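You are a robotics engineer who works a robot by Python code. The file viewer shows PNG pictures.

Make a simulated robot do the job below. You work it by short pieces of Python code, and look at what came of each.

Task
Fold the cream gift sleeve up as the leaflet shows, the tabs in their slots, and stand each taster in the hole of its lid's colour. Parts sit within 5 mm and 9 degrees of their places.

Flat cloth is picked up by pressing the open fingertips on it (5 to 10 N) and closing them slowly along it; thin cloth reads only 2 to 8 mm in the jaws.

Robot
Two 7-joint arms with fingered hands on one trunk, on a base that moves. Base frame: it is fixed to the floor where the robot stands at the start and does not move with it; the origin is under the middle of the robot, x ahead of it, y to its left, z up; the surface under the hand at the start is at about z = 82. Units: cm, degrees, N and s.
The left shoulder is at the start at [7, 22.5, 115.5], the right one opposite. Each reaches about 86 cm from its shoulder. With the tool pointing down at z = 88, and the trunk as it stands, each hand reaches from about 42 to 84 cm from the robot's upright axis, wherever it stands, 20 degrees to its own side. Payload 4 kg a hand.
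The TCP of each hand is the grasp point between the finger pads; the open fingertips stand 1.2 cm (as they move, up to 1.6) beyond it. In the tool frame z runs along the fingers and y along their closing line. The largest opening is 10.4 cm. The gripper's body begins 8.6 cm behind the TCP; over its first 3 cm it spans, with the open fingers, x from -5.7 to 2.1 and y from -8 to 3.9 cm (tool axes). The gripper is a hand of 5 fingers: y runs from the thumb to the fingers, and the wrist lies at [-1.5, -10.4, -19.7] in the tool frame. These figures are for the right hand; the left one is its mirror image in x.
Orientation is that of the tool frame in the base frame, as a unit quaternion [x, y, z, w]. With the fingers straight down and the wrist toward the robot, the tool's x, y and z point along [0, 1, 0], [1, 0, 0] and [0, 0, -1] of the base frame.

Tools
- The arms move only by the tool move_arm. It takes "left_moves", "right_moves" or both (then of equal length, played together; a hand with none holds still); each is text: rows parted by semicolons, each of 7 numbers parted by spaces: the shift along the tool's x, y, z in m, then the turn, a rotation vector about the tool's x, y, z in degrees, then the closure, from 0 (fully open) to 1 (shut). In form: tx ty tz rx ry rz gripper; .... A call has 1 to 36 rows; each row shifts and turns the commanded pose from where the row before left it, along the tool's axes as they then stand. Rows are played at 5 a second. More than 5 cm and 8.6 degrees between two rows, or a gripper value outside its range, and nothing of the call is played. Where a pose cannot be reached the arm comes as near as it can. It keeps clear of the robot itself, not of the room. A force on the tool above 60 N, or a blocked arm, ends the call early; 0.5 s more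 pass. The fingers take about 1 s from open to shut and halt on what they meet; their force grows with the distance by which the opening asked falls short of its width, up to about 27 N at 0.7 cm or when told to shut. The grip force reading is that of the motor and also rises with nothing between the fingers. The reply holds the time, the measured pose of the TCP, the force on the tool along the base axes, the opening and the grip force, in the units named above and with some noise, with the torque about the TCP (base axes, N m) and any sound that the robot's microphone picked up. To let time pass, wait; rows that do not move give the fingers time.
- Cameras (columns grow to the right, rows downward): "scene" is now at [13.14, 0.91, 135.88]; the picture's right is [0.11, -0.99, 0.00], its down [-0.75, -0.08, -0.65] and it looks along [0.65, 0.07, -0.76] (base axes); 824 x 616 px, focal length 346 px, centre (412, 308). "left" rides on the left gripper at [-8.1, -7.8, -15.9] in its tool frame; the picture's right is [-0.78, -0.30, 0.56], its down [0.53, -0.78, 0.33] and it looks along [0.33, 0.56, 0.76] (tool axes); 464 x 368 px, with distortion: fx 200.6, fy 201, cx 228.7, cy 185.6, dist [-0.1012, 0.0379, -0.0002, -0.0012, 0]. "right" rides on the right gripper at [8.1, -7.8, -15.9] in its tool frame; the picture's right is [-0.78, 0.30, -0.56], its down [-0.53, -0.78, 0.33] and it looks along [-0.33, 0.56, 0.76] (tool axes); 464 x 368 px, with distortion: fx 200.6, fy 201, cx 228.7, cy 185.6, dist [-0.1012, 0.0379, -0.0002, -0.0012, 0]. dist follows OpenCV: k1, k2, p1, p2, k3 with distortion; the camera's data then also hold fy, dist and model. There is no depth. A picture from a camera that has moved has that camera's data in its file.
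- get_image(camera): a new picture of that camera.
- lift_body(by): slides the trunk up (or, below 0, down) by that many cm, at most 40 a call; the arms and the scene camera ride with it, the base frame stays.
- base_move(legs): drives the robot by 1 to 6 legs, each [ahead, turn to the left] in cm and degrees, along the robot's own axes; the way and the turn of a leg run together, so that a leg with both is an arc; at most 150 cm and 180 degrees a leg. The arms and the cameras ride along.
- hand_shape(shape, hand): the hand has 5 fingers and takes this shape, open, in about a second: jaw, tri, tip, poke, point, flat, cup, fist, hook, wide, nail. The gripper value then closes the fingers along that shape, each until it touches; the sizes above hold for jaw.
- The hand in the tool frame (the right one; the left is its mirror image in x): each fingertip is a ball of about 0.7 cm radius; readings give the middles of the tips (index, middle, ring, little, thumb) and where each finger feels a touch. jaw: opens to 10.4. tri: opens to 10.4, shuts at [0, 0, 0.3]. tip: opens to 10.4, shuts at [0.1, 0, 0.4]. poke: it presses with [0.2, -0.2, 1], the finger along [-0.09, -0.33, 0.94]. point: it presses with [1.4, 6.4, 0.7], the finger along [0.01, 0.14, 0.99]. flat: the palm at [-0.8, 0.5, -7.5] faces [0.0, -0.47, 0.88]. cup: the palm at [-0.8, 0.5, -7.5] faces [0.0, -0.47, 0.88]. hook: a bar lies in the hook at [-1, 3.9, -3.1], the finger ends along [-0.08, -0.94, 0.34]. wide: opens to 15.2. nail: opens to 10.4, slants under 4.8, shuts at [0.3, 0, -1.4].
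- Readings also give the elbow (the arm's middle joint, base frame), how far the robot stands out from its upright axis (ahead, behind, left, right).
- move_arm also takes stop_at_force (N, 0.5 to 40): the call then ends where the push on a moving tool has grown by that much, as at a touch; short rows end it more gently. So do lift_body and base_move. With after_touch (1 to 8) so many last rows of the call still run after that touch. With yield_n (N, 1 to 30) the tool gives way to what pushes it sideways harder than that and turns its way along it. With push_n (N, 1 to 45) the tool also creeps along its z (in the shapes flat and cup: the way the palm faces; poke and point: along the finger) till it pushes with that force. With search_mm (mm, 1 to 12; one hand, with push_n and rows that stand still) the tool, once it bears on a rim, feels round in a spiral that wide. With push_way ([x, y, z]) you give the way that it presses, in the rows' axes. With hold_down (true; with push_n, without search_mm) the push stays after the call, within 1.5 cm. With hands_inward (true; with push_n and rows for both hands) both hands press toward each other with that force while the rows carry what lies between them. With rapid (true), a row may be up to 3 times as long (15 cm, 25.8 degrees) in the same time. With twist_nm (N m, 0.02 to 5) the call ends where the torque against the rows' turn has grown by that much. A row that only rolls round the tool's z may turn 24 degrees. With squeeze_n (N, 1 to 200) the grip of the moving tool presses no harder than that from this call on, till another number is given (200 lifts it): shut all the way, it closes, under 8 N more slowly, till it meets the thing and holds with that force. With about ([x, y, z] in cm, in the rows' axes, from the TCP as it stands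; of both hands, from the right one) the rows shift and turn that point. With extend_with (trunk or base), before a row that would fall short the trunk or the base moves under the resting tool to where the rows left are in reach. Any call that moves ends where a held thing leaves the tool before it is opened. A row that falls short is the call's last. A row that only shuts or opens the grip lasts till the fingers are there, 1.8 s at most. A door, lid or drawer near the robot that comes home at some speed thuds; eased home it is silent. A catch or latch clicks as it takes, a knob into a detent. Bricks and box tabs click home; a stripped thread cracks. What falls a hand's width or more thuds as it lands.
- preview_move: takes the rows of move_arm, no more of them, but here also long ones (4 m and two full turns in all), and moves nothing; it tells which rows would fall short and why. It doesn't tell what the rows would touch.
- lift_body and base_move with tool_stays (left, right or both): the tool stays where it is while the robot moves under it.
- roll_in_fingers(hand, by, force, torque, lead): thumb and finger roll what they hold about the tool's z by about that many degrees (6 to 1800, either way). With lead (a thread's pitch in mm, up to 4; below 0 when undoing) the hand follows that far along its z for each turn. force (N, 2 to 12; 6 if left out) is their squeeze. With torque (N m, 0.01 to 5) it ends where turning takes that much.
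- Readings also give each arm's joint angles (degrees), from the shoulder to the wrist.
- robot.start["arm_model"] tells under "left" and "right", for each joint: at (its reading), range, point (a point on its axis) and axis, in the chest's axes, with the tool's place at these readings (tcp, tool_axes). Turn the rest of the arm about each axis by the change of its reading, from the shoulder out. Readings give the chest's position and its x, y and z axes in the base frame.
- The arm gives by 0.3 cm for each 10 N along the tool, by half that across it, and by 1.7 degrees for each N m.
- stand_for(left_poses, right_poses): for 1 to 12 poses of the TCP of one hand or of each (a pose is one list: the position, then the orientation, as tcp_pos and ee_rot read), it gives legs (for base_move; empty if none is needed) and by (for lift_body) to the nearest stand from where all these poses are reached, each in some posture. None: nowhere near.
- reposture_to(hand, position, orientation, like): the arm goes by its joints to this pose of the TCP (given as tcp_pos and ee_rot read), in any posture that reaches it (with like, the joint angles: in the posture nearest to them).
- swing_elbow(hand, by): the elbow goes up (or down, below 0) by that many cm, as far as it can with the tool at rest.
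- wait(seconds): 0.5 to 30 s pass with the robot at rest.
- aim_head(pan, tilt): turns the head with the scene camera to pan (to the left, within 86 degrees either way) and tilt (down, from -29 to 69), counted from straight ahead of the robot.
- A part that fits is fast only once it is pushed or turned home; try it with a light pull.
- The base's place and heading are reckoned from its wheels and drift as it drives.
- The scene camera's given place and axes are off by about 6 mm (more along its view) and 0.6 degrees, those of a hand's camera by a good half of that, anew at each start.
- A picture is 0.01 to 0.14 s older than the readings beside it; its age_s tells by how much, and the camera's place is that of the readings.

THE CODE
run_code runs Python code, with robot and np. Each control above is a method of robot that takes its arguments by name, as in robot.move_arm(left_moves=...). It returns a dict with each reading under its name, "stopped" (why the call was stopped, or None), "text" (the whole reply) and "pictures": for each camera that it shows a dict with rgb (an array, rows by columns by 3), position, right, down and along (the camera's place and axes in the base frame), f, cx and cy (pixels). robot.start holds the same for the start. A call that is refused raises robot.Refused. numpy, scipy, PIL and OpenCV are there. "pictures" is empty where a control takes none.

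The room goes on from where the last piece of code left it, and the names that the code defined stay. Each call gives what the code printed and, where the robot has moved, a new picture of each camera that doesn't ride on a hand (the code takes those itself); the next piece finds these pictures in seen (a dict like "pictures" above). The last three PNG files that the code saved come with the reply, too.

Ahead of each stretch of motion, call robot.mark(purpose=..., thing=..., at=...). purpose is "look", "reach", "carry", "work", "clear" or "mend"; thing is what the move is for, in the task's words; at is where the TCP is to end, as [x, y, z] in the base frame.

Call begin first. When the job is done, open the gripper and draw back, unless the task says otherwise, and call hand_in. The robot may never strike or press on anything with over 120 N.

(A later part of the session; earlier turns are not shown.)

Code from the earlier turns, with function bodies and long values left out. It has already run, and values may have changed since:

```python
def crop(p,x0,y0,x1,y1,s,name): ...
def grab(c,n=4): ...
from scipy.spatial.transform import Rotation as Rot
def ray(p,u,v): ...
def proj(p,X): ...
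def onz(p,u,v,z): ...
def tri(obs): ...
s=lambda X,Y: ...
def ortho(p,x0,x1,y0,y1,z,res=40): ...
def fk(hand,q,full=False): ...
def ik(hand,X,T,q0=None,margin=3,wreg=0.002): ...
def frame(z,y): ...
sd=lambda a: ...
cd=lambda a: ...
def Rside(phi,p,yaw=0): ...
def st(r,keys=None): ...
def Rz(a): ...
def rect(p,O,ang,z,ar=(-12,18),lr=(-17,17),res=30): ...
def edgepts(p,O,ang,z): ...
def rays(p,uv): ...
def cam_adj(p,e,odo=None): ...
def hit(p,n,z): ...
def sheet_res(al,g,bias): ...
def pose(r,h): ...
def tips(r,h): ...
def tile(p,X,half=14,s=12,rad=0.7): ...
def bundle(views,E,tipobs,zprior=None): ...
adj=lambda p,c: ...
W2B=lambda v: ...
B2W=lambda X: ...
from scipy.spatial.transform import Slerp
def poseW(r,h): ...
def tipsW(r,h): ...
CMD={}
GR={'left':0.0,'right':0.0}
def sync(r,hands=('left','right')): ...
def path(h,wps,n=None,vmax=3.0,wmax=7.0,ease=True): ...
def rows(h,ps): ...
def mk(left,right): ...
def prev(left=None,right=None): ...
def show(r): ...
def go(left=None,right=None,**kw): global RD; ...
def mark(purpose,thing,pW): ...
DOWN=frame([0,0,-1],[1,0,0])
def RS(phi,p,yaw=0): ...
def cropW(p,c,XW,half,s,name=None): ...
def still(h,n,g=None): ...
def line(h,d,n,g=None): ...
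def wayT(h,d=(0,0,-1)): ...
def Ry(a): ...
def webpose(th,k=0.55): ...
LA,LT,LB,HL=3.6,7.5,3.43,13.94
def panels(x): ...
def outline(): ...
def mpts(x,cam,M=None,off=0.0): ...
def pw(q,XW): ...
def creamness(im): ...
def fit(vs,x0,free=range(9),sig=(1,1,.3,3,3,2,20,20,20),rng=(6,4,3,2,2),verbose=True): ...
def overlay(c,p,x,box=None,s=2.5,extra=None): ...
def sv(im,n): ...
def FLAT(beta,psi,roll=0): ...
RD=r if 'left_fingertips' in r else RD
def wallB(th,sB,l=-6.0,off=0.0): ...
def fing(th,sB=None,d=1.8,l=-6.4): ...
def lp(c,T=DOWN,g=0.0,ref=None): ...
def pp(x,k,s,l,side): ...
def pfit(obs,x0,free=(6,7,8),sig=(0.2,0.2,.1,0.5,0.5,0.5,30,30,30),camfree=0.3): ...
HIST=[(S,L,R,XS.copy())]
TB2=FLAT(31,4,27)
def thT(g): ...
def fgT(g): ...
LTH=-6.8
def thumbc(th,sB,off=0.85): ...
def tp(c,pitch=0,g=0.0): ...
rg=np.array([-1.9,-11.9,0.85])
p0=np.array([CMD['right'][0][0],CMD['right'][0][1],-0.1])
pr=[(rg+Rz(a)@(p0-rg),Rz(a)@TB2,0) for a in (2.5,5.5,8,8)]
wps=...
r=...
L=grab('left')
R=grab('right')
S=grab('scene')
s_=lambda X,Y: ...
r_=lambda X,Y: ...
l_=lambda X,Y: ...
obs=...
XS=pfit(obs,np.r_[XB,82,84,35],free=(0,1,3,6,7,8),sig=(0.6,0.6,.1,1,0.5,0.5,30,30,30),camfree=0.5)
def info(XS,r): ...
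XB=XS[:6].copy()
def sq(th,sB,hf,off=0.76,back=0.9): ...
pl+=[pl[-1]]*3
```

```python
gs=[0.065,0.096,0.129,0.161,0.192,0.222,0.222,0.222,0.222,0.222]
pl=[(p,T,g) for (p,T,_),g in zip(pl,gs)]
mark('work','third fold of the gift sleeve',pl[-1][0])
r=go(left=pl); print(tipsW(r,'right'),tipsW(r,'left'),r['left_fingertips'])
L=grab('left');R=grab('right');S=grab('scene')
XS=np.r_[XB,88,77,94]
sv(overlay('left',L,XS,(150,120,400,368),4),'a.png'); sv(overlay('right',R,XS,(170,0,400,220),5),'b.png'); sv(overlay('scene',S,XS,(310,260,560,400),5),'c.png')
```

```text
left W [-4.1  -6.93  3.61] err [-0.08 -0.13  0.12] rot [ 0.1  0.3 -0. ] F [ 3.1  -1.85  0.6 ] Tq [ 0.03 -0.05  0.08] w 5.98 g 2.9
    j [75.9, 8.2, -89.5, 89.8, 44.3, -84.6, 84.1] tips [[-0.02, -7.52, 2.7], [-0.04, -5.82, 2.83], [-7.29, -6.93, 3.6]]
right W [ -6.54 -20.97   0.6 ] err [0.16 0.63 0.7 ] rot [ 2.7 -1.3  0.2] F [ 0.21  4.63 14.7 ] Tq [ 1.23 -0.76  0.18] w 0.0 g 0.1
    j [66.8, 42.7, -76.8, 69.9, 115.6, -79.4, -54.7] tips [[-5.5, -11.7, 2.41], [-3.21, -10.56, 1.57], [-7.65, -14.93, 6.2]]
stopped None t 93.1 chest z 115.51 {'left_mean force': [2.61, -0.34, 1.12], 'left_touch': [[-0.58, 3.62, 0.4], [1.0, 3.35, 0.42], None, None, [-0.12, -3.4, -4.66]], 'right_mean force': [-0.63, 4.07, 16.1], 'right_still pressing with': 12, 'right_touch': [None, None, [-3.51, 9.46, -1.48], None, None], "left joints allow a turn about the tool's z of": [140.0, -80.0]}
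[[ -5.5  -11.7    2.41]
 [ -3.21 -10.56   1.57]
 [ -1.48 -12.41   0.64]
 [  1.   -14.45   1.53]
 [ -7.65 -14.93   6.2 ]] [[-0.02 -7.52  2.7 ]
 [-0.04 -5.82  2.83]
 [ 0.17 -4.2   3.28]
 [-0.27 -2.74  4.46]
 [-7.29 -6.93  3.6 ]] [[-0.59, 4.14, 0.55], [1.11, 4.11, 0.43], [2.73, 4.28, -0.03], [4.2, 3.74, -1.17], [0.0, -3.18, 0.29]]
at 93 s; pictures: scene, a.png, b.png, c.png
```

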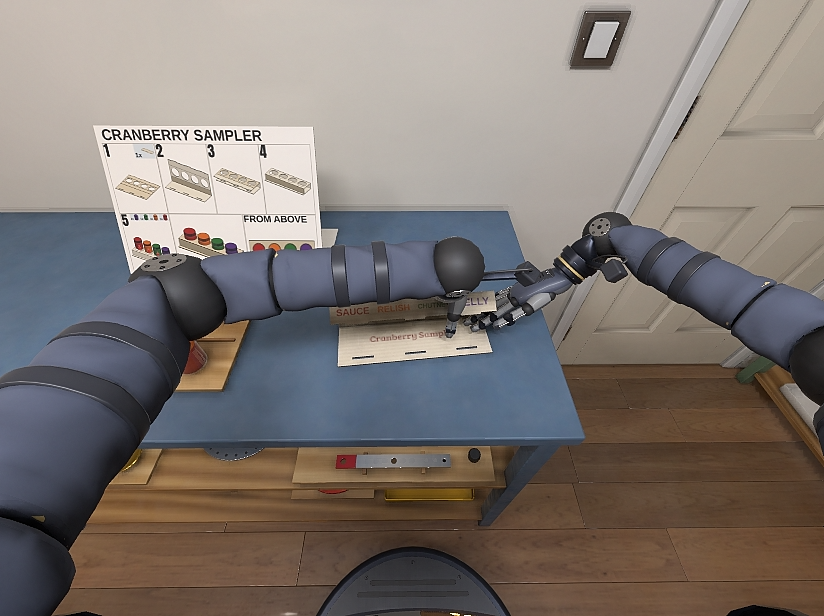

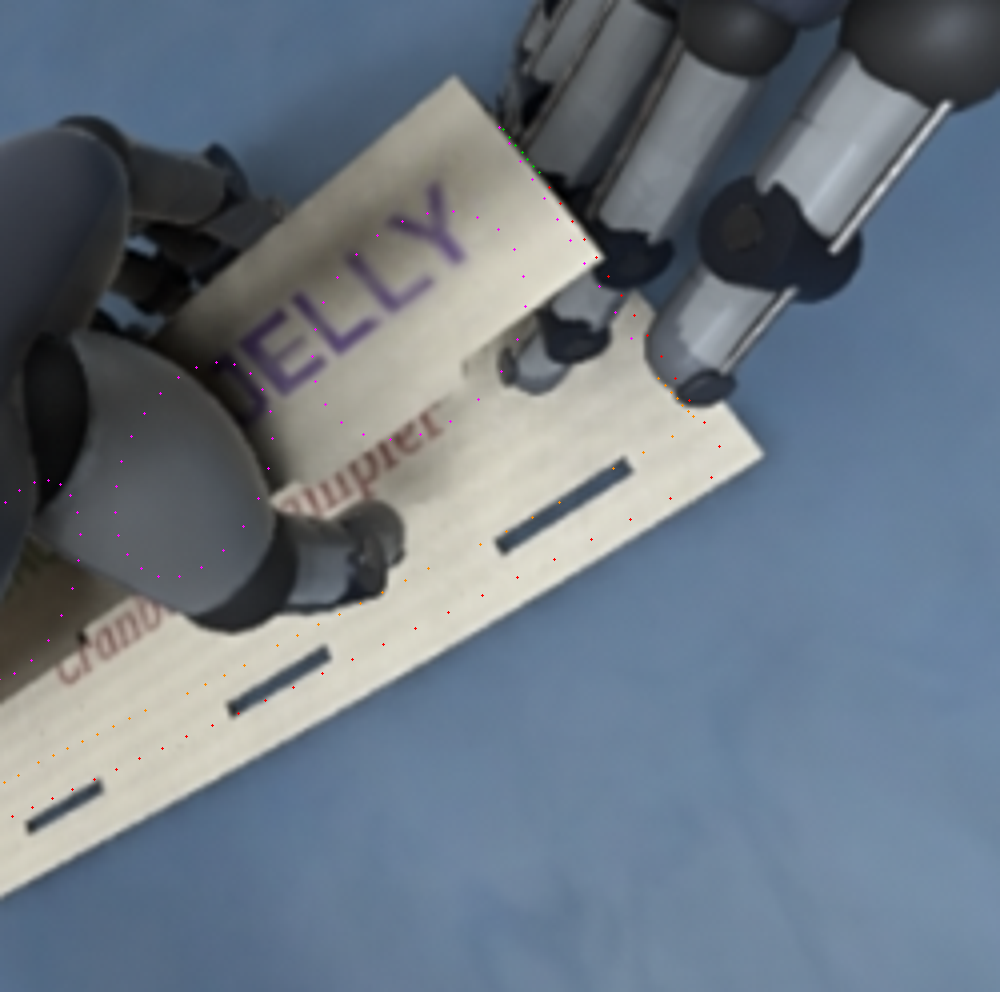

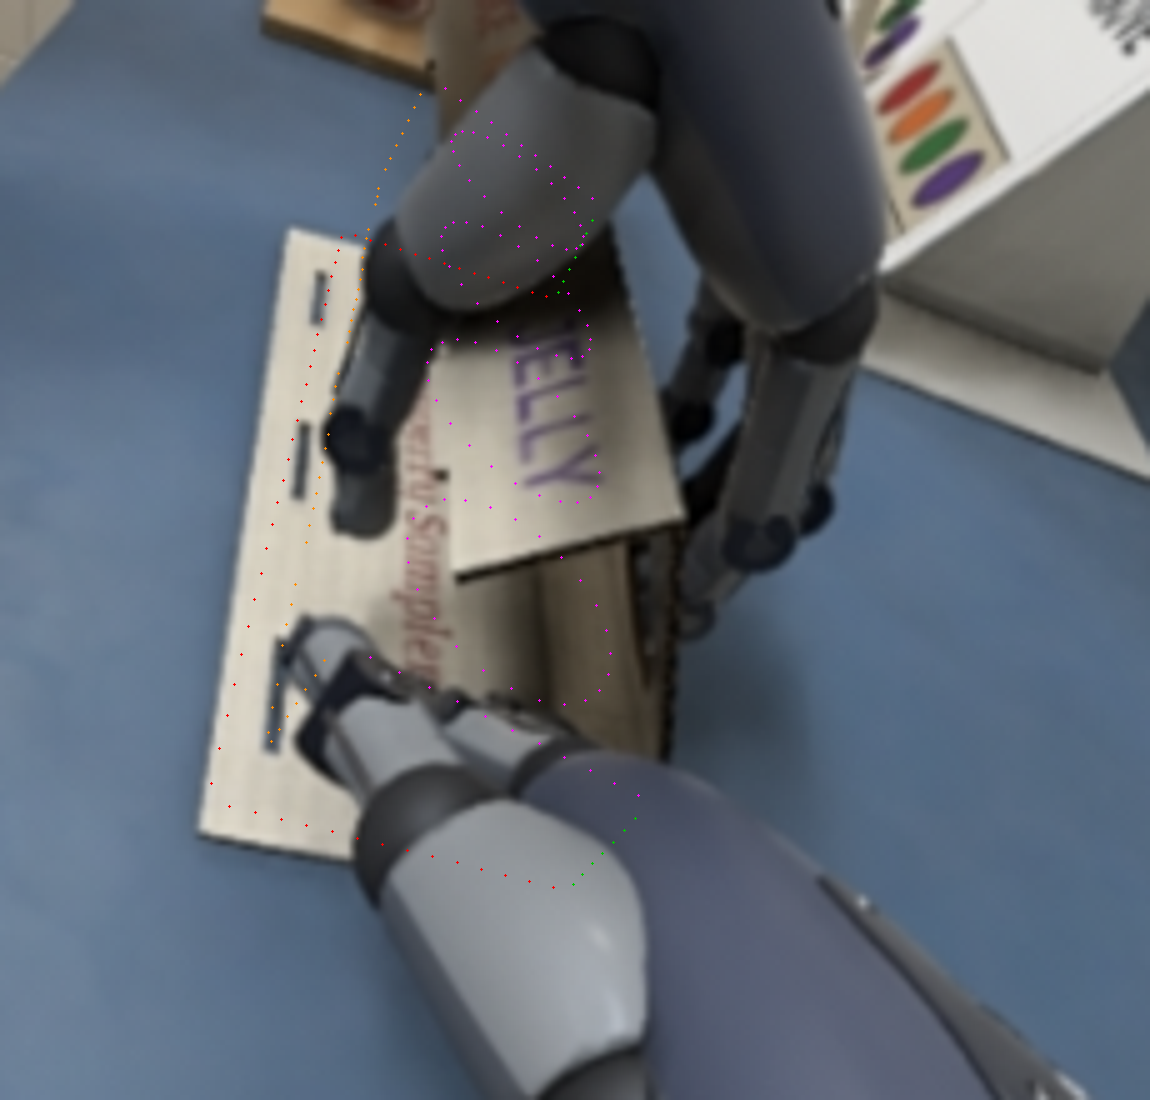

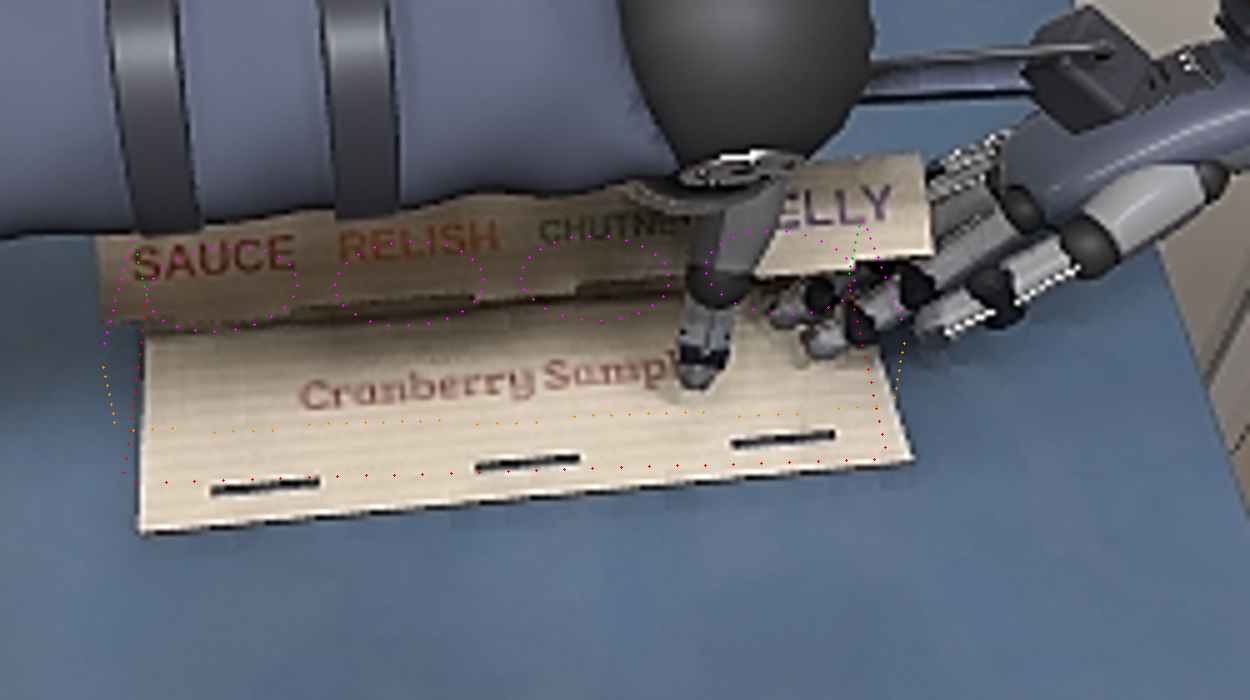

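```python
r=robot.wait(seconds=0.6); RD=r; print(r['text'])
s_=lambda X,Y:np.array([310+X/5,260+Y/5]); r_=lambda X,Y:np.array([170+X/5,Y/5]); l_=lambda X,Y:np.array([150+X/4,120+Y/4])
obs=[('scene',S,(3,0,-HL,-1),s_(918,153)),('scene',S,(3,LB,HL,-1),s_(104,320)),('scene',S,(3,LB,-HL,-1),s_(935,254)),('scene',S,(0,-8.8,HL,1),s_(139,532)),('scene',S,(0,-8.8,-HL,1),s_(914,460)),('scene',S,(0,-7.45,0,1),s_(527,463)),
('right',R,(3,LB,-HL,-1),r_(455,572)),('right',R,(3,0,-HL,-1),r_(685,517)),('right',R,(0,-8.8,-HL,1),r_(198,830)),('right',R,(0,-8.8,HL,1),r_(290,229)),('right',R,(0,-7.45,0,1),r_(301,461)),
('left',L,(3,0,-HL,-1),l_(455,74)),('left',L,(3,LB,-HL,-1),l_(605,258)),('left',L,(0,-8.8,-HL,1),l_(765,455)),('left',L,(0,-7.45,0,1),l_(279,681)),('left',L,(0,-7.45,-9.45,1),l_(564,506))]
XS=pfit(obs,np.r_[-1.8,0,0,4,0,0,90,40,90],free=(0,1,2,3,4,5,6,7,8),sig=(1,1,.3,3,2,1,30,30,30),camfree=0.5)
info(XS,RD); HIST.append((S,L,R,XS.copy(),obs))
```

```text
time_s: 93.7
left_tcp_pos: [68.47, -22.61, 85.64]
left_ee_rot: [0.597, 0.801, -0.035, -0.028]
left_contact_force: [0.4, 0.6, -0.2]
left_mean force: [1.69, 0.12, -0.13]
left_wrist_torque: [0.04, 0.0, 0.06]
left_width: 6.39
left_grasp_force: 0.5
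left_shape: jaw
left_fingertips: [[-0.54, 4.16, 0.38], [1.11, 4.11, 0.43], [2.68, 4.18, -0.03], [4.2, 3.7, -1.18], [-0.05, -3.95, 0.29]]
left_touch: [[-0.63, 3.72, 0.43], [1.01, 3.58, 0.43], -, -, [-0.11, -3.61, -4.69]]
left_joint angles: [75.9, 8.2, -89.5, 89.8, 44.4, -84.7, 84.1]
left_elbow: [45.41, 3.84, 107.19]
right_tcp_pos: [70.11, -37.03, 82.66]
right_ee_rot: [-0.063, 0.979, -0.041, -0.191]
right_contact_force: [-0.8, 3.6, 12.2]
right_mean force: [-0.12, 3.21, 13.19]
right_still pressing with: 12
right_wrist_torque: [1.22, -0.3, 0.1]
right_width: 0.0
right_grasp_force: 0.0
right_shape: flat
right_fingertips: [[1.12, 9.23, -1.96], [-1.11, 10.65, -1.9], [-3.31, 9.34, -1.9], [-5.56, 7.49, -3.64], [4.03, 5.56, -4.69]]
right_touch: [-, -, [-3.55, 9.42, -1.62], -, -]
right_joint angles: [66.9, 42.6, -77.0, 69.9, 115.3, -79.6, -54.1]
right_elbow: [56.51, -64.3, 106.06]
trunk travel left (down, up): [-65.0, 29.0]
robot x, y, heading: [14.67, -31.46, 16.1]
stands out: [64.1, 27.0, 30.8, 50.4]
chest position: [14.84, -31.23, 115.51]
chest axes: [[0.9604, 0.2786, 0.0009], [-0.2786, 0.9604, -0.0006], [-0.0011, 0.0003, 1.0]]
head pan, tilt: [0.1, 49.0]
pfit [-1.71  0.02 -0.    5.76  0.19  0.02 80.82 37.44 95.41] cam [-0.02 -0.08 -0.03  0.29 -0.09 -0.13 -0.01  0.02 -0.01] res [ 0.1  0.3  0.3  0.2 -0.9 -0.3  0.6 -0.3 -0.6  0.   0.3  0.1  0.  -0.6 -0.5 -0.   0.2  0.   0.1  0.3  0.  -0.2  1.   0.2 -0.4 -1.3 -0.1 -0.2  0.   0.3 -0.1
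  0.5]
c2 [-0.44 -6.69  3.69] c3 [-3.95 -7.04 10.31] tip [-6.8  -7.33  8.42] slot [-8.43 -7.49  0.3 ] thumb in B [ 7.08 -6.36  3.23]
at 94 s; pictures: scene
```

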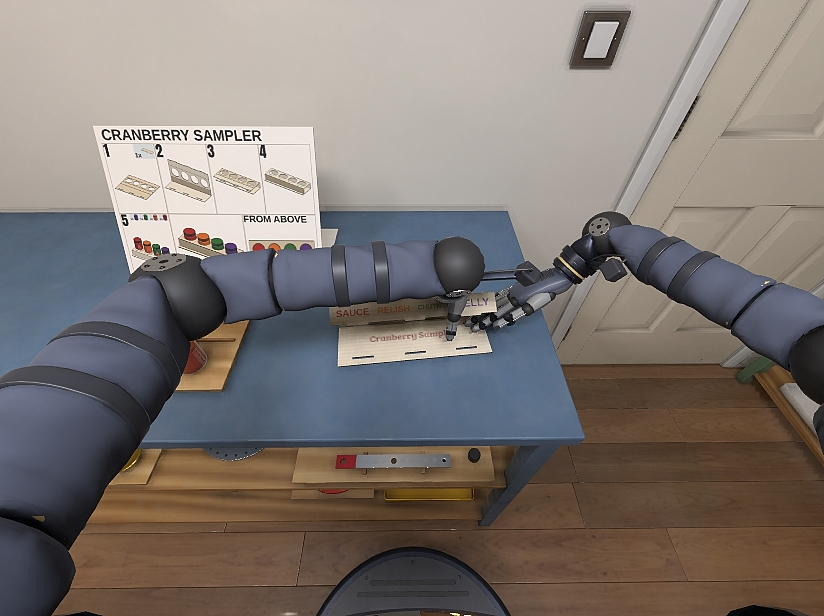

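```python
mark('mend','cream gift sleeve',CMD['left'][0])
r=go(left=still('left',5,0.0)); print(r['left_fingertips'],tipsW(r,'left'))
L=grab('left');R=grab('right');S=grab('scene')
sv(overlay('left',L,XS,(150,120,400,368),4),'a.png'); sv(overlay('right',R,XS,(170,0,400,220),5),'b.png'); sv(overlay('scene',S,XS,(310,260,560,400),5),'c.png')
```

```text
left W [-4.01 -6.91  3.46] err [ 0.02 -0.11 -0.03] rot [0.  0.5 0.1] F [0.37 0.2  1.1 ] Tq [-0.01 -0.03  0.01] w 9.09 g 0.2
    j [75.8, 8.2, -89.5, 89.6, 44.3, -84.3, 83.9] tips [[1.74, -7.53, 2.72], [1.82, -5.8, 2.58], [-9.51, -7.11, 3.76]]
right W [ -6.74 -21.4    0.43] err [-0.04  0.2   0.53] rot [ 2.  -1.  -0.3] F [-0.44 -1.85 12.6 ] Tq [ 1.09 -0.62 -0.05] w 0.0 g 0.2
    j [66.7, 42.8, -77.0, 69.8, 115.1, -79.4, -54.1] tips [[-5.55, -12.05, 2.26], [-3.39, -11.08, 1.15], [-7.78, -15.29, 5.97]]
stopped None t 97.2 chest z 115.62 {'left_mean force': [-0.01, 0.19, 0.59], 'left_touch': [None, None, None, None, [-0.93, -2.88, -6.24]], 'right_mean force': [-0.38, -1.05, 11.43], 'right_still pressing with': 12, 'right_touch': [None, None, [-3.41, 9.52, -1.81], None, None], "left joints allow a turn about the tool's z of": [140.0, -80.0]}
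[[-0.63, 5.79, 0.22], [1.1, 5.89, 0.35], [2.72, 6.0, -0.03], [4.3, 5.67, -1.9], [-0.2, -5.5, 0.2]] [[ 1.74 -7.53  2.72]
 [ 1.82 -5.8   2.58]
 [ 1.97 -4.18  2.95]
 [ 1.8  -2.6   4.84]
 [-9.51 -7.11  3.76]]
at 99 s; pictures: scene, a.png, b.png, c.png
```

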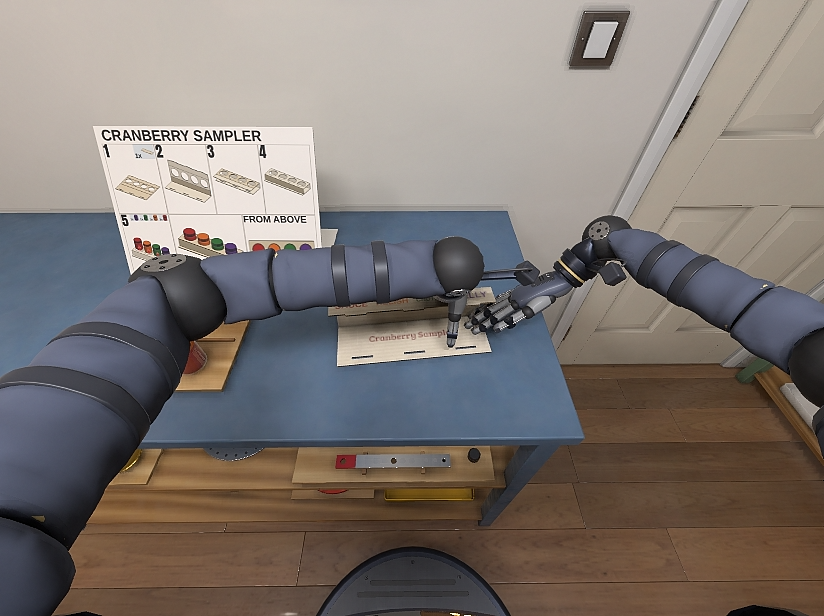

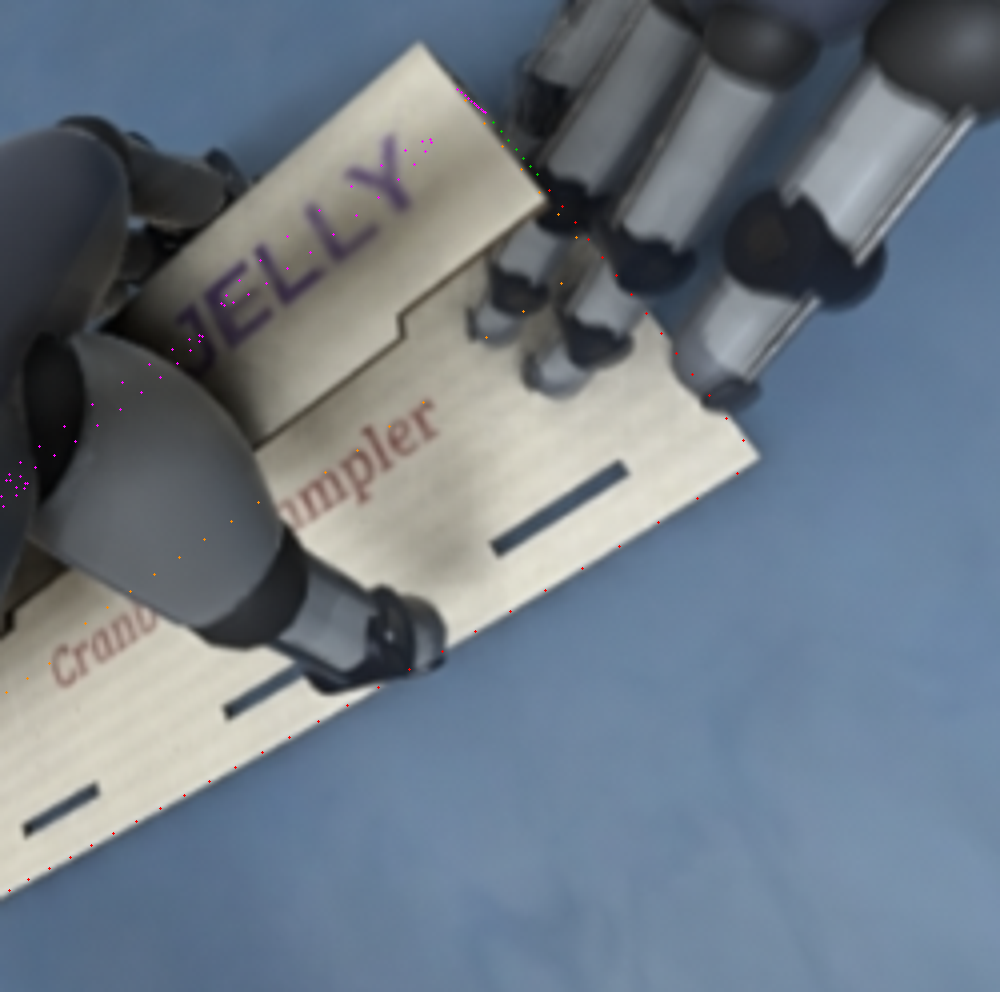

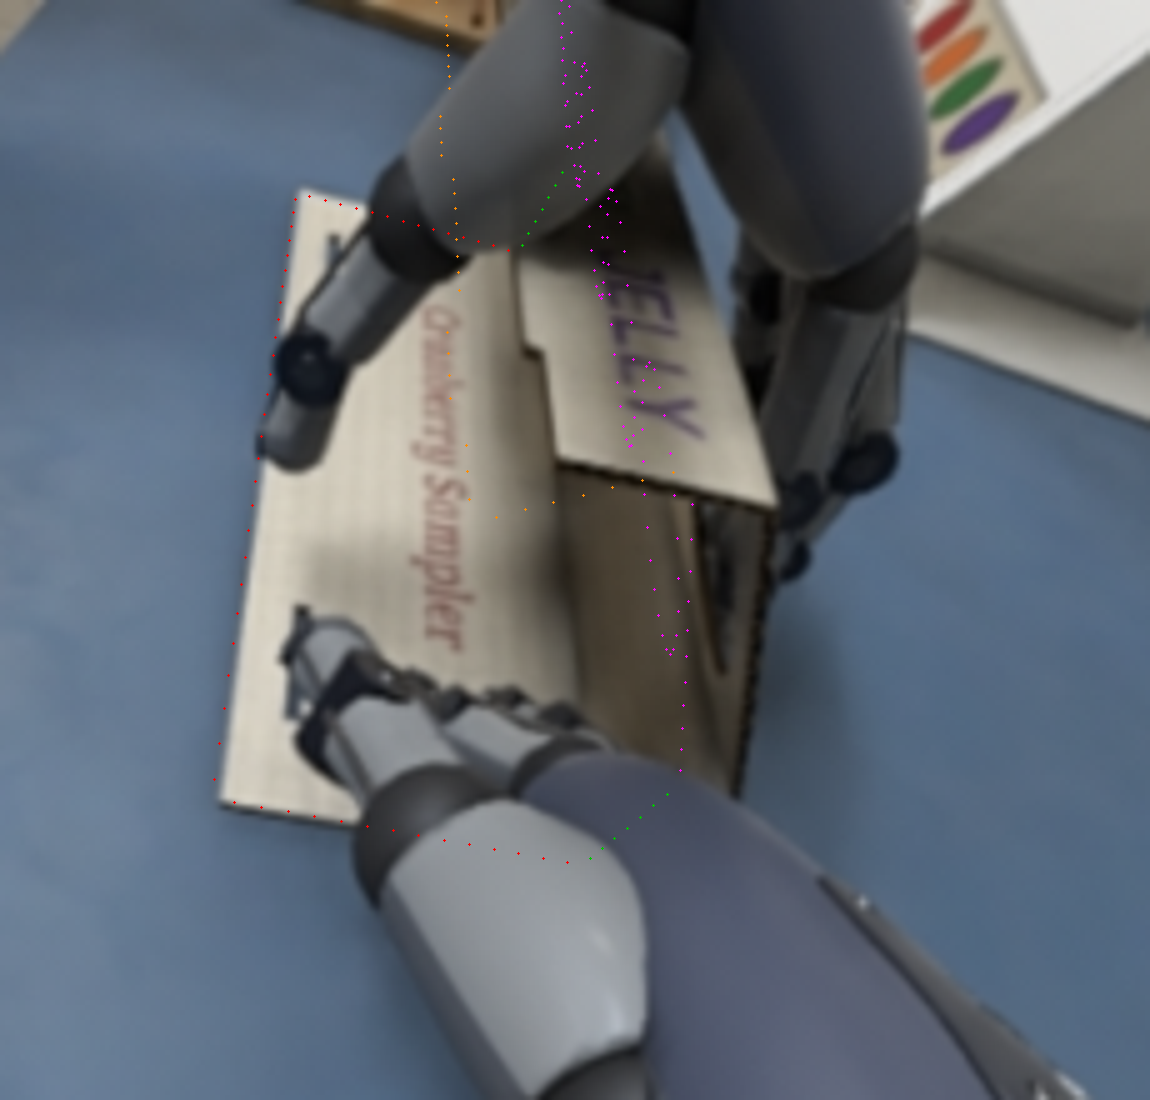

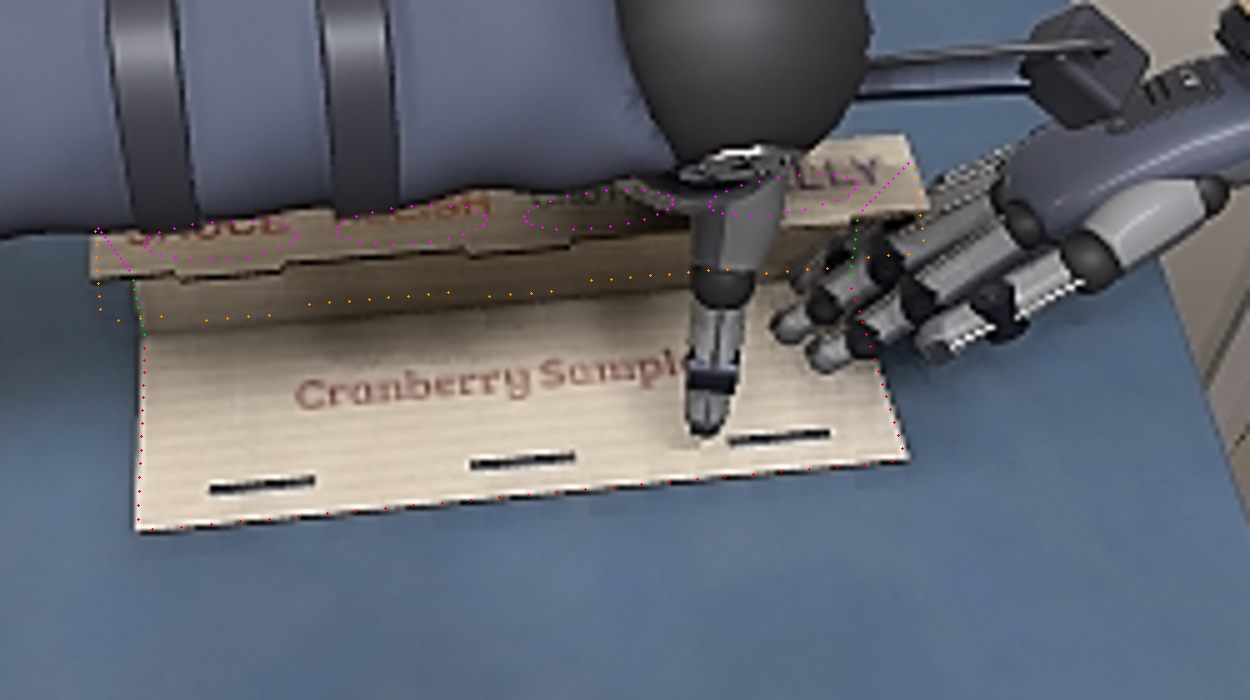

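```python
obs=[('scene',S,(3,0,-HL,-1),s_(903,134)),('scene',S,(3,LB,HL,-1),s_(90,277)),('scene',S,(3,LB,-HL,-1),s_(929,208)),('scene',S,(0,-8.8,HL,1),s_(135,531)),('scene',S,(0,-8.8,-HL,1),s_(910,458)),('scene',S,(0,-7.45,0,1),s_(523,461)),('scene',S,(0,0,HL,1),s_(143,333)),
('right',R,(3,LB,-HL,-1),r_(557,457)),('right',R,(3,0,-HL,-1),r_(778,506)),('right',R,(0,-8.8,-HL,1),r_(219,800)),('right',R,(0,-8.8,HL,1),r_(301,188)),
('left',L,(3,0,-HL,-1),l_(420,41)),('left',L,(3,LB,-HL,-1),l_(548,200)),('left',L,(0,-8.8,-HL,1),l_(761,457)),('left',L,(0,-7.45,-9.45,1),l_(560,508))]
XS=pfit(obs,np.r_[-1.7,0,0,5.7,0,0,70,40,80],free=(0,1,3,6,7,8),sig=(1,1,.3,3,2,1,30,30,30),camfree=0.5)
info(XS,RD); HIST.append((S,L,R,XS.copy(),obs))
```

```text
pfit [-1.74 -0.01  0.    6.17  0.    0.   62.41 55.73 64.57] cam [-0.14  0.07 -0.23 -0.17 -0.37 -0.31  0.1  -0.06  0.01] res [-0.2  0.   0.7  0.3 -0.3  0.2  0.5 -0.4 -1.  -0.4  0.1 -0.   0.1  0.4 -0.4  0.1 -0.7 -0.4  0.4 -0.1  0.3  0.4  0.1 -0.3 -0.3 -1.   0.1  0.  -0.1  1.2]
c2 [ 0.65 -6.59  3.33] c3 [-2.87 -6.97  9.94] tip [-6.28 -7.34  9.78] slot [-8.42 -7.57  0.28] thumb in B [ 6.9  -6.22  5.87]
at 99 s; pictures: none, as the robot has not moved
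```

```python
XB=XS[:6].copy()
def S2W(v): return Rz(XB[3])@np.array(v,float)+[XB[0],XB[1],0]
def W2S(v): return (np.array(v,float)-[XB[0],XB[1],0])@Rz(XB[3])
FT=np.array([[1.21,9.5,-2.3],[-1.08,10.6,-1.88],[-3.25,9.8,-2.3],[-5.55,7.5,-3.63],[4.05,5.6,-4.7]])
def rp(cS,be,psi,ro):
    T=Rz(XB[3])@FLAT(be,psi,ro); return (S2W(cS)-T@FT[1],T,0)
def ontop(th,s,l=-12.3,off=0.72): return pp(np.r_[np.zeros(6),th],2,s,l,-1)-panels(np.r_[np.zeros(6),th])[2][1][:,2]*off
c=ontop([62,55,64],6.7); print(c, pp(np.r_[np.zeros(6),62,55,64],3,0,-12,0))
for a in [(22,20,20),(22,20,0)]:
    p,T,_=rp(c,*a); print(W2S(p+FT@T.T).round(1).tolist())
p_,T_=poseW(RD,'right'); CMD['right']=(p_-[0,0,0.7],CMD['right'][1])
r0,T0=CMD['right']
pr=path('right',[(r0+[0,-1.0,1.5],T0,0),(r0+[0.3,-5,4.0],T0,0),rp(c+[0,-4.6,1.6],25,14,23),rp(c+[0,0,1.6],22,20,20)],vmax=2.2)
print(len(pr)); pv=prev(None,pr)
if 'every row is in reach' in pv['text']:
    mark('reach','top of the gift sleeve',pr[-1][0])
    r=go(right=pr); print(W2S(tipsW(r,'right')))
    L=grab('left');R=grab('right');S=grab('scene')
    sv(overlay('left',L,XS,(150,120,400,368),4),'a.png'); sv(overlay('right',R,XS,(120,0,400,260),4),'b.png'); sv(overlay('scene',S,XS,(310,260,560,400),5),'c.png')
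```

```text
[ -0.59 -12.3    9.68] [ -1.71 -12.    10.  ]
[[-2.9, -12.3, 10.7], [-0.6, -12.3, 9.7], [0.9, -14.0, 9.3], [2.1, -17.4, 9.7], [-6.7, -15.0, 13.6]]
[[-3.1, -12.6, 10.0], [-0.6, -12.3, 9.7], [1.2, -13.8, 10.0], [2.5, -16.9, 11.1], [-7.2, -15.5, 12.0]]
11
every row is in reach
right fingertips at the last pose, as now bent (base frame): [[70.9, -28.0, 93.7], [73.0, -27.1, 92.8], [75.2, -28.0, 92.7], [77.4, -30.6, 92.9], [68.6, -31.7, 96.9]]
left W [-3.88 -6.87  3.48] err [ 0.15 -0.07 -0.01] rot [0.  0.5 0.1] F [-0.49  0.46  0.7 ] Tq [ 0.02 -0.02 -0.02] w 9.13 g 0.1
    j [75.6, 8.2, -89.6, 89.4, 44.1, -84.2, 83.9] tips [[1.87, -7.5, 2.74], [1.96, -5.77, 2.6], [-9.2, -6.95, 3.75]]
right W [ -6.78 -21.38   8.84] err [-0.18 -0.11 -0.16] rot [-0.3  0.2 -0.2] F [-0.42  0.33  0.  ] Tq [ 0.02 -0.03 -0.01] w 0.0 g 0.0
    j [68.1, 55.7, -71.5, 87.7, 118.1, -68.0, -39.4] tips [[-3.52, -12.86, 11.86], [-1.09, -12.39, 11.06], [-6.88, -15.76, 14.96]]
stopped None t 103.8 chest z 115.7 {'left_touch': [None, None, None, None, [-1.08, -2.85, -6.22]], "right joints allow a turn about the tool's z of": [220.0, -120.0]}
[[ -3.15 -12.58  11.86]
 [ -0.68 -12.37  11.06]
 [  0.75 -14.19  10.78]
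 [  1.91 -17.48  11.06]
 [ -6.8  -15.1   14.96]]
at 105 s; pictures: scene, a.png, b.png, c.png
```

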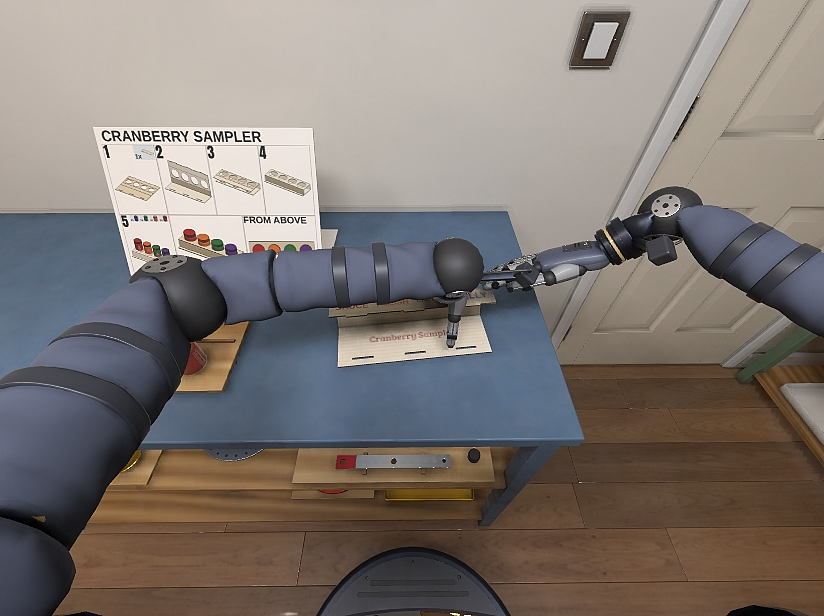

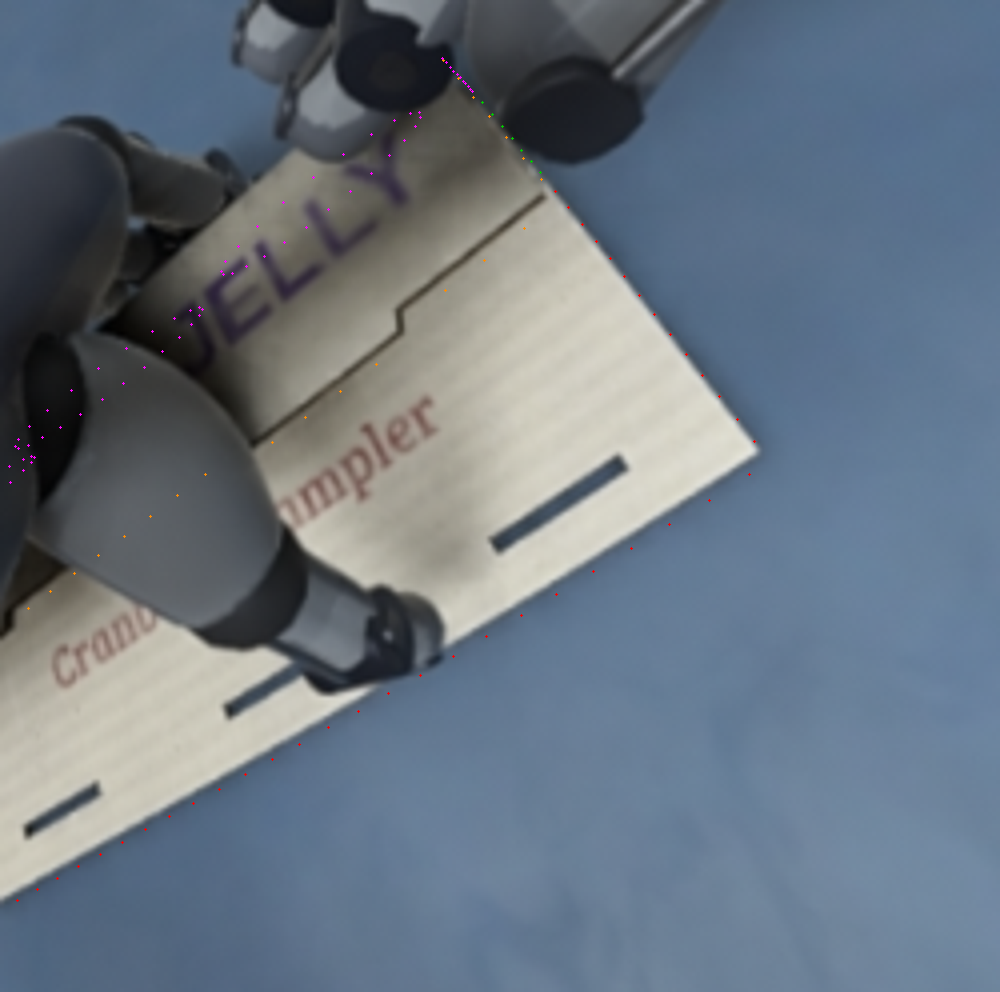

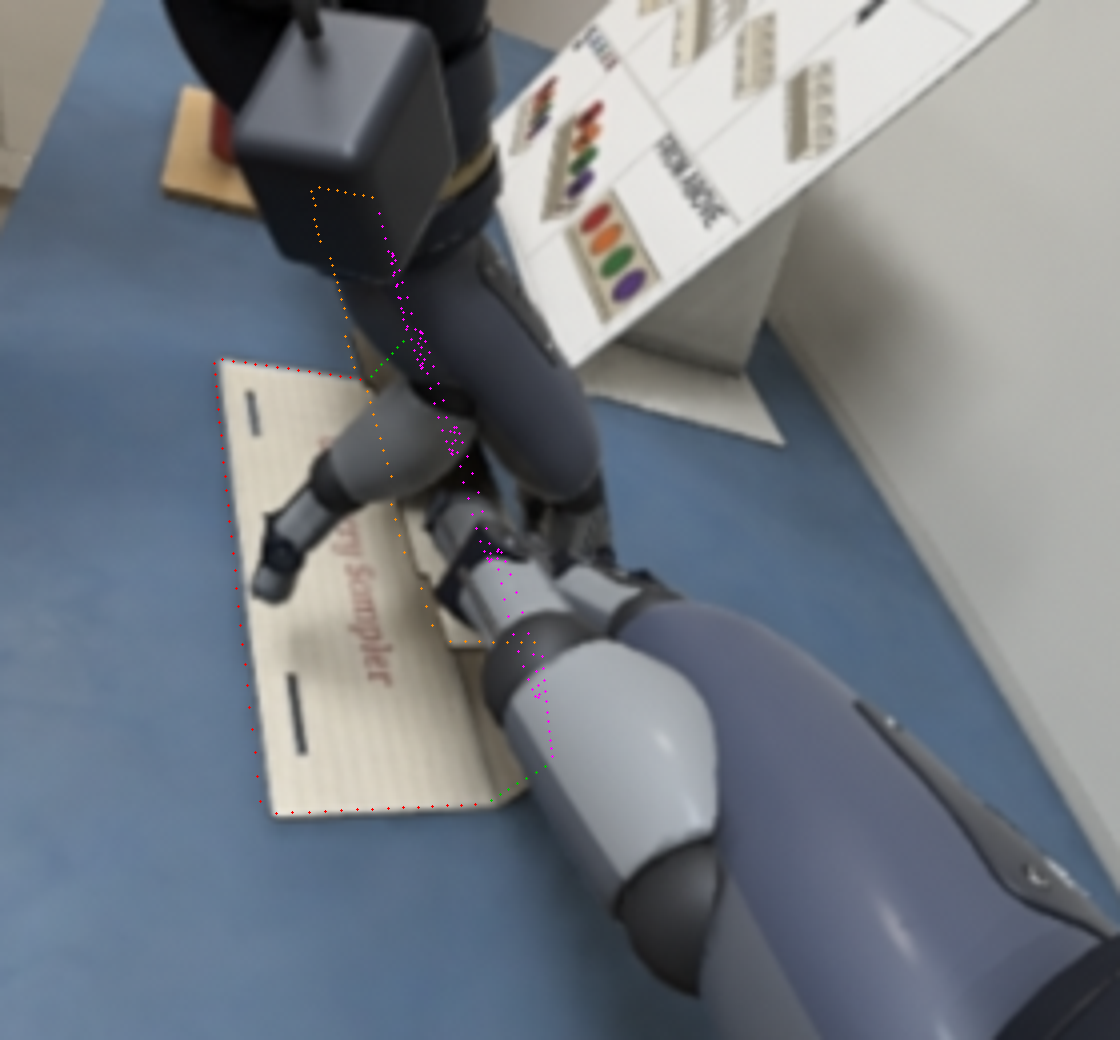

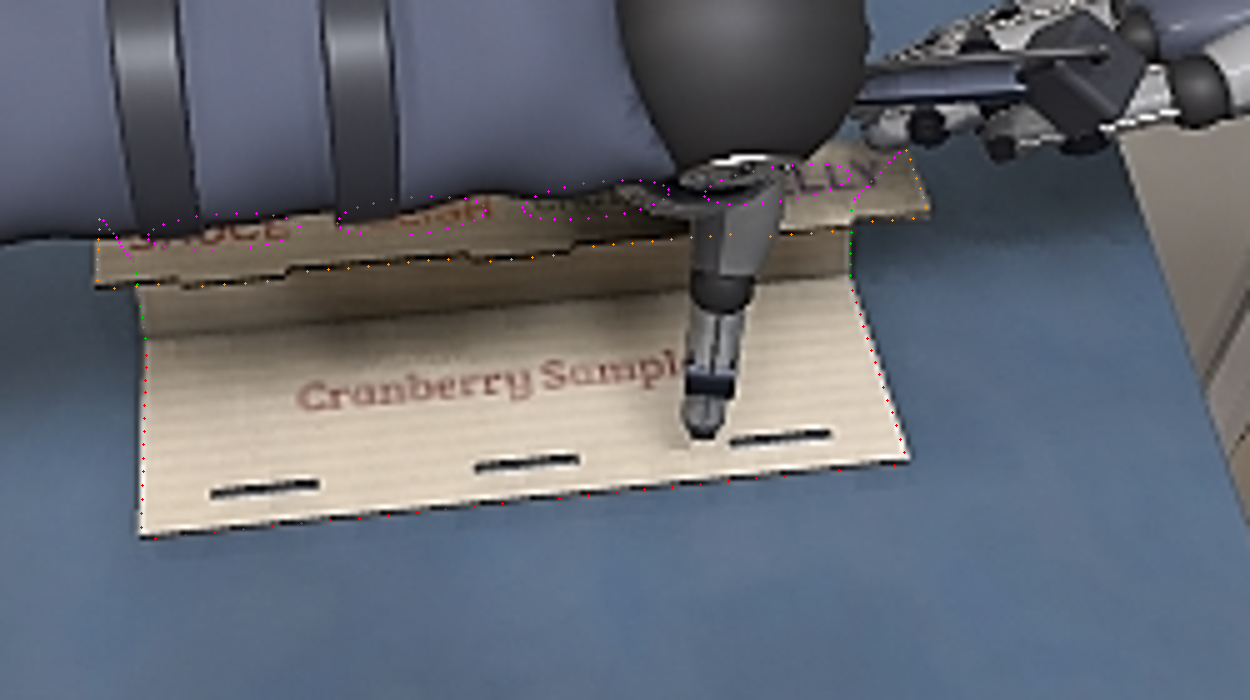

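```python
sync(RD); CMD['right']=(CMD['right'][0],pr[-1][1]); CMD['left']=(CMD['left'][0],pl[-1][1])
thR=np.array([-0.1,-5.45,0.2]); fgR=np.array([0.25,5.85,0.3])
def ldie(af,hf,pitch,g=0.0,l=-6.4):
    T=Rz(XB[3])@Ry(pitch)@DOWN; return (S2W([af,l,hf])-T@fgR,T,g)
print(W2S(tipsW(RD,'left')))
steps=[([62,55],6.7,20,(2.8,2.7,4)),([66,60],6.65,18,(2.3,2.8,2)),([72,63],6.6,15,(1.85,2.8,-1)),([77,66],6.55,12,(1.55,2.8,-3)),([81,69],6.5,9,(1.3,2.8,-5)),([85,73],6.45,6,(1.1,2.8,-6)),([88,77],6.4,4,(0.95,2.8,-7)),([90,81],6.35,2,(0.85,2.8,-7)),([91,85],6.3,0,(0.8,2.8,-7))]
pr=[rp(ontop([62,55,64],6.7)+[0,0,0.7],22,20,20)]; pl=[ldie(2.9,2.7,4.5)]
for th,s,ro,lf in steps:
    pr.append(rp(ontop(th+[63],s),22,20,ro)); pl.append(ldie(*lf))
def dens(h,ps,k=2):
    out=[]; a=(CMD[h][0],CMD[h][1],GR[h])
    for b in ps:
        sl=Slerp([0,1],Rot.from_matrix(np.array([a[1],b[1]])))
        for i in range(1,k+1): t=i/k; out.append((a[0]+(b[0]-a[0])*t,sl(t).as_matrix(),a[2]+(b[2]-a[2])*t))
        a=b
    return out
pr=dens('right',pr); pl=dens('left',pl); pr+=[pr[-1]]*2; pl+=[pl[-1]]*2
print('thumb',W2S(pl[-1][0]+pl[-1][1]@thR)); pv=prev(pl,pr)
if 'every row is in reach' in pv['text']:
    mark('work','top of the gift sleeve',pr[-1][0])
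    r=go(pl,pr); print(W2S(tipsW(r,'right')),W2S(tipsW(r,'left')),r['left_fingertips'])
    L=grab('left');R=grab('right');S=grab('scene'); XS=np.r_[XB,91,85,63]
    sv(overlay('left',L,XS,(150,120,400,368),4),'a.png'); sv(overlay('right',R,XS,(170,0,400,220),5),'b.png'); sv(overlay('scene',S,XS,(310,260,560,400),5),'c.png')
```

```text
[[ 2.79 -7.83  2.74]
 [ 3.06 -6.12  2.6 ]
 [ 3.38 -4.52  2.97]
 [ 3.38 -2.94  4.86]
 [-8.16 -6.09  3.75]]
thumb [-10.43  -6.75   1.52]
every row is in reach
left fingertips at the last pose, as now bent (base frame): [[72.2, -21.7, 84.8], [71.6, -20.0, 84.8], [71.0, -18.5, 85.2], [69.9, -17.3, 87.0], [61.6, -25.5, 83.8]]
right fingertips at the last pose, as now bent (base frame): [[65.8, -30.3, 87.0], [67.9, -29.0, 86.9], [70.0, -29.8, 87.3], [72.4, -32.1, 88.3], [63.1, -34.5, 89.3]]
left W [-6.1  -7.23  2.33] err [-0.06 -0.07 -0.05] rot [-0.2  0.4 -0.3] F [-0.14  0.25  2.4 ] Tq [-0.03 -0.07 -0.01] w 9.42 g 0.0
    j [73.8, 6.4, -95.7, 97.6, 30.0, -92.3, 100.1] tips [[-0.19, -7.14, 2.66], [-0.35, -5.53, 2.65], [-11.67, -7.8, 1.54]]
right W [-10.11 -22.6    2.13] err [0.09 0.09 0.09] rot [-0.2  0.3 -0. ] F [0.02 0.41 1.2 ] Tq [ 0.08 -0.02  0.01] w 0.0 g 0.1
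    j [59.7, 64.7, -74.6, 102.0, 109.4, -50.8, -54.5] tips [[-9.09, -13.47, 5.12], [-6.6, -12.8, 5.25], [-12.79, -16.74, 7.38]]
stopped None t 113.2 chest z 115.59 {'left_mean force': [-0.43, -0.17, 0.08], 'left_touch': [[-0.7, 4.98, -0.63], None, None, None, [-0.16, -5.0, -0.25]], 'right_mean force': [0.2, 0.16, 0.92], 'right_touch': [None, [-0.97, 10.49, -1.38], None, None, None], "left joints allow a turn about the tool's z of": [80.0, -90.0], "right joints allow a turn about the tool's z of": [180.0, -150.0]}
[[ -8.75 -12.59   5.12]
 [ -6.2  -12.2    5.25]
 [ -4.48 -13.77   5.47]
 [ -3.08 -16.82   6.49]
 [-12.78 -15.44   7.38]] [[  0.77  -7.26   2.66]
 [  0.79  -5.64   2.65]
 [  0.86  -4.02   3.04]
 [  0.33  -2.43   4.86]
 [-10.71  -6.68   1.54]] [[-0.52, 5.88, 0.35], [1.1, 5.89, 0.35], [2.72, 6.0, -0.03], [4.3, 5.67, -1.9], [0.01, -5.66, 0.14]]
at 115 s; pictures: scene, a.png, b.png, c.png
```

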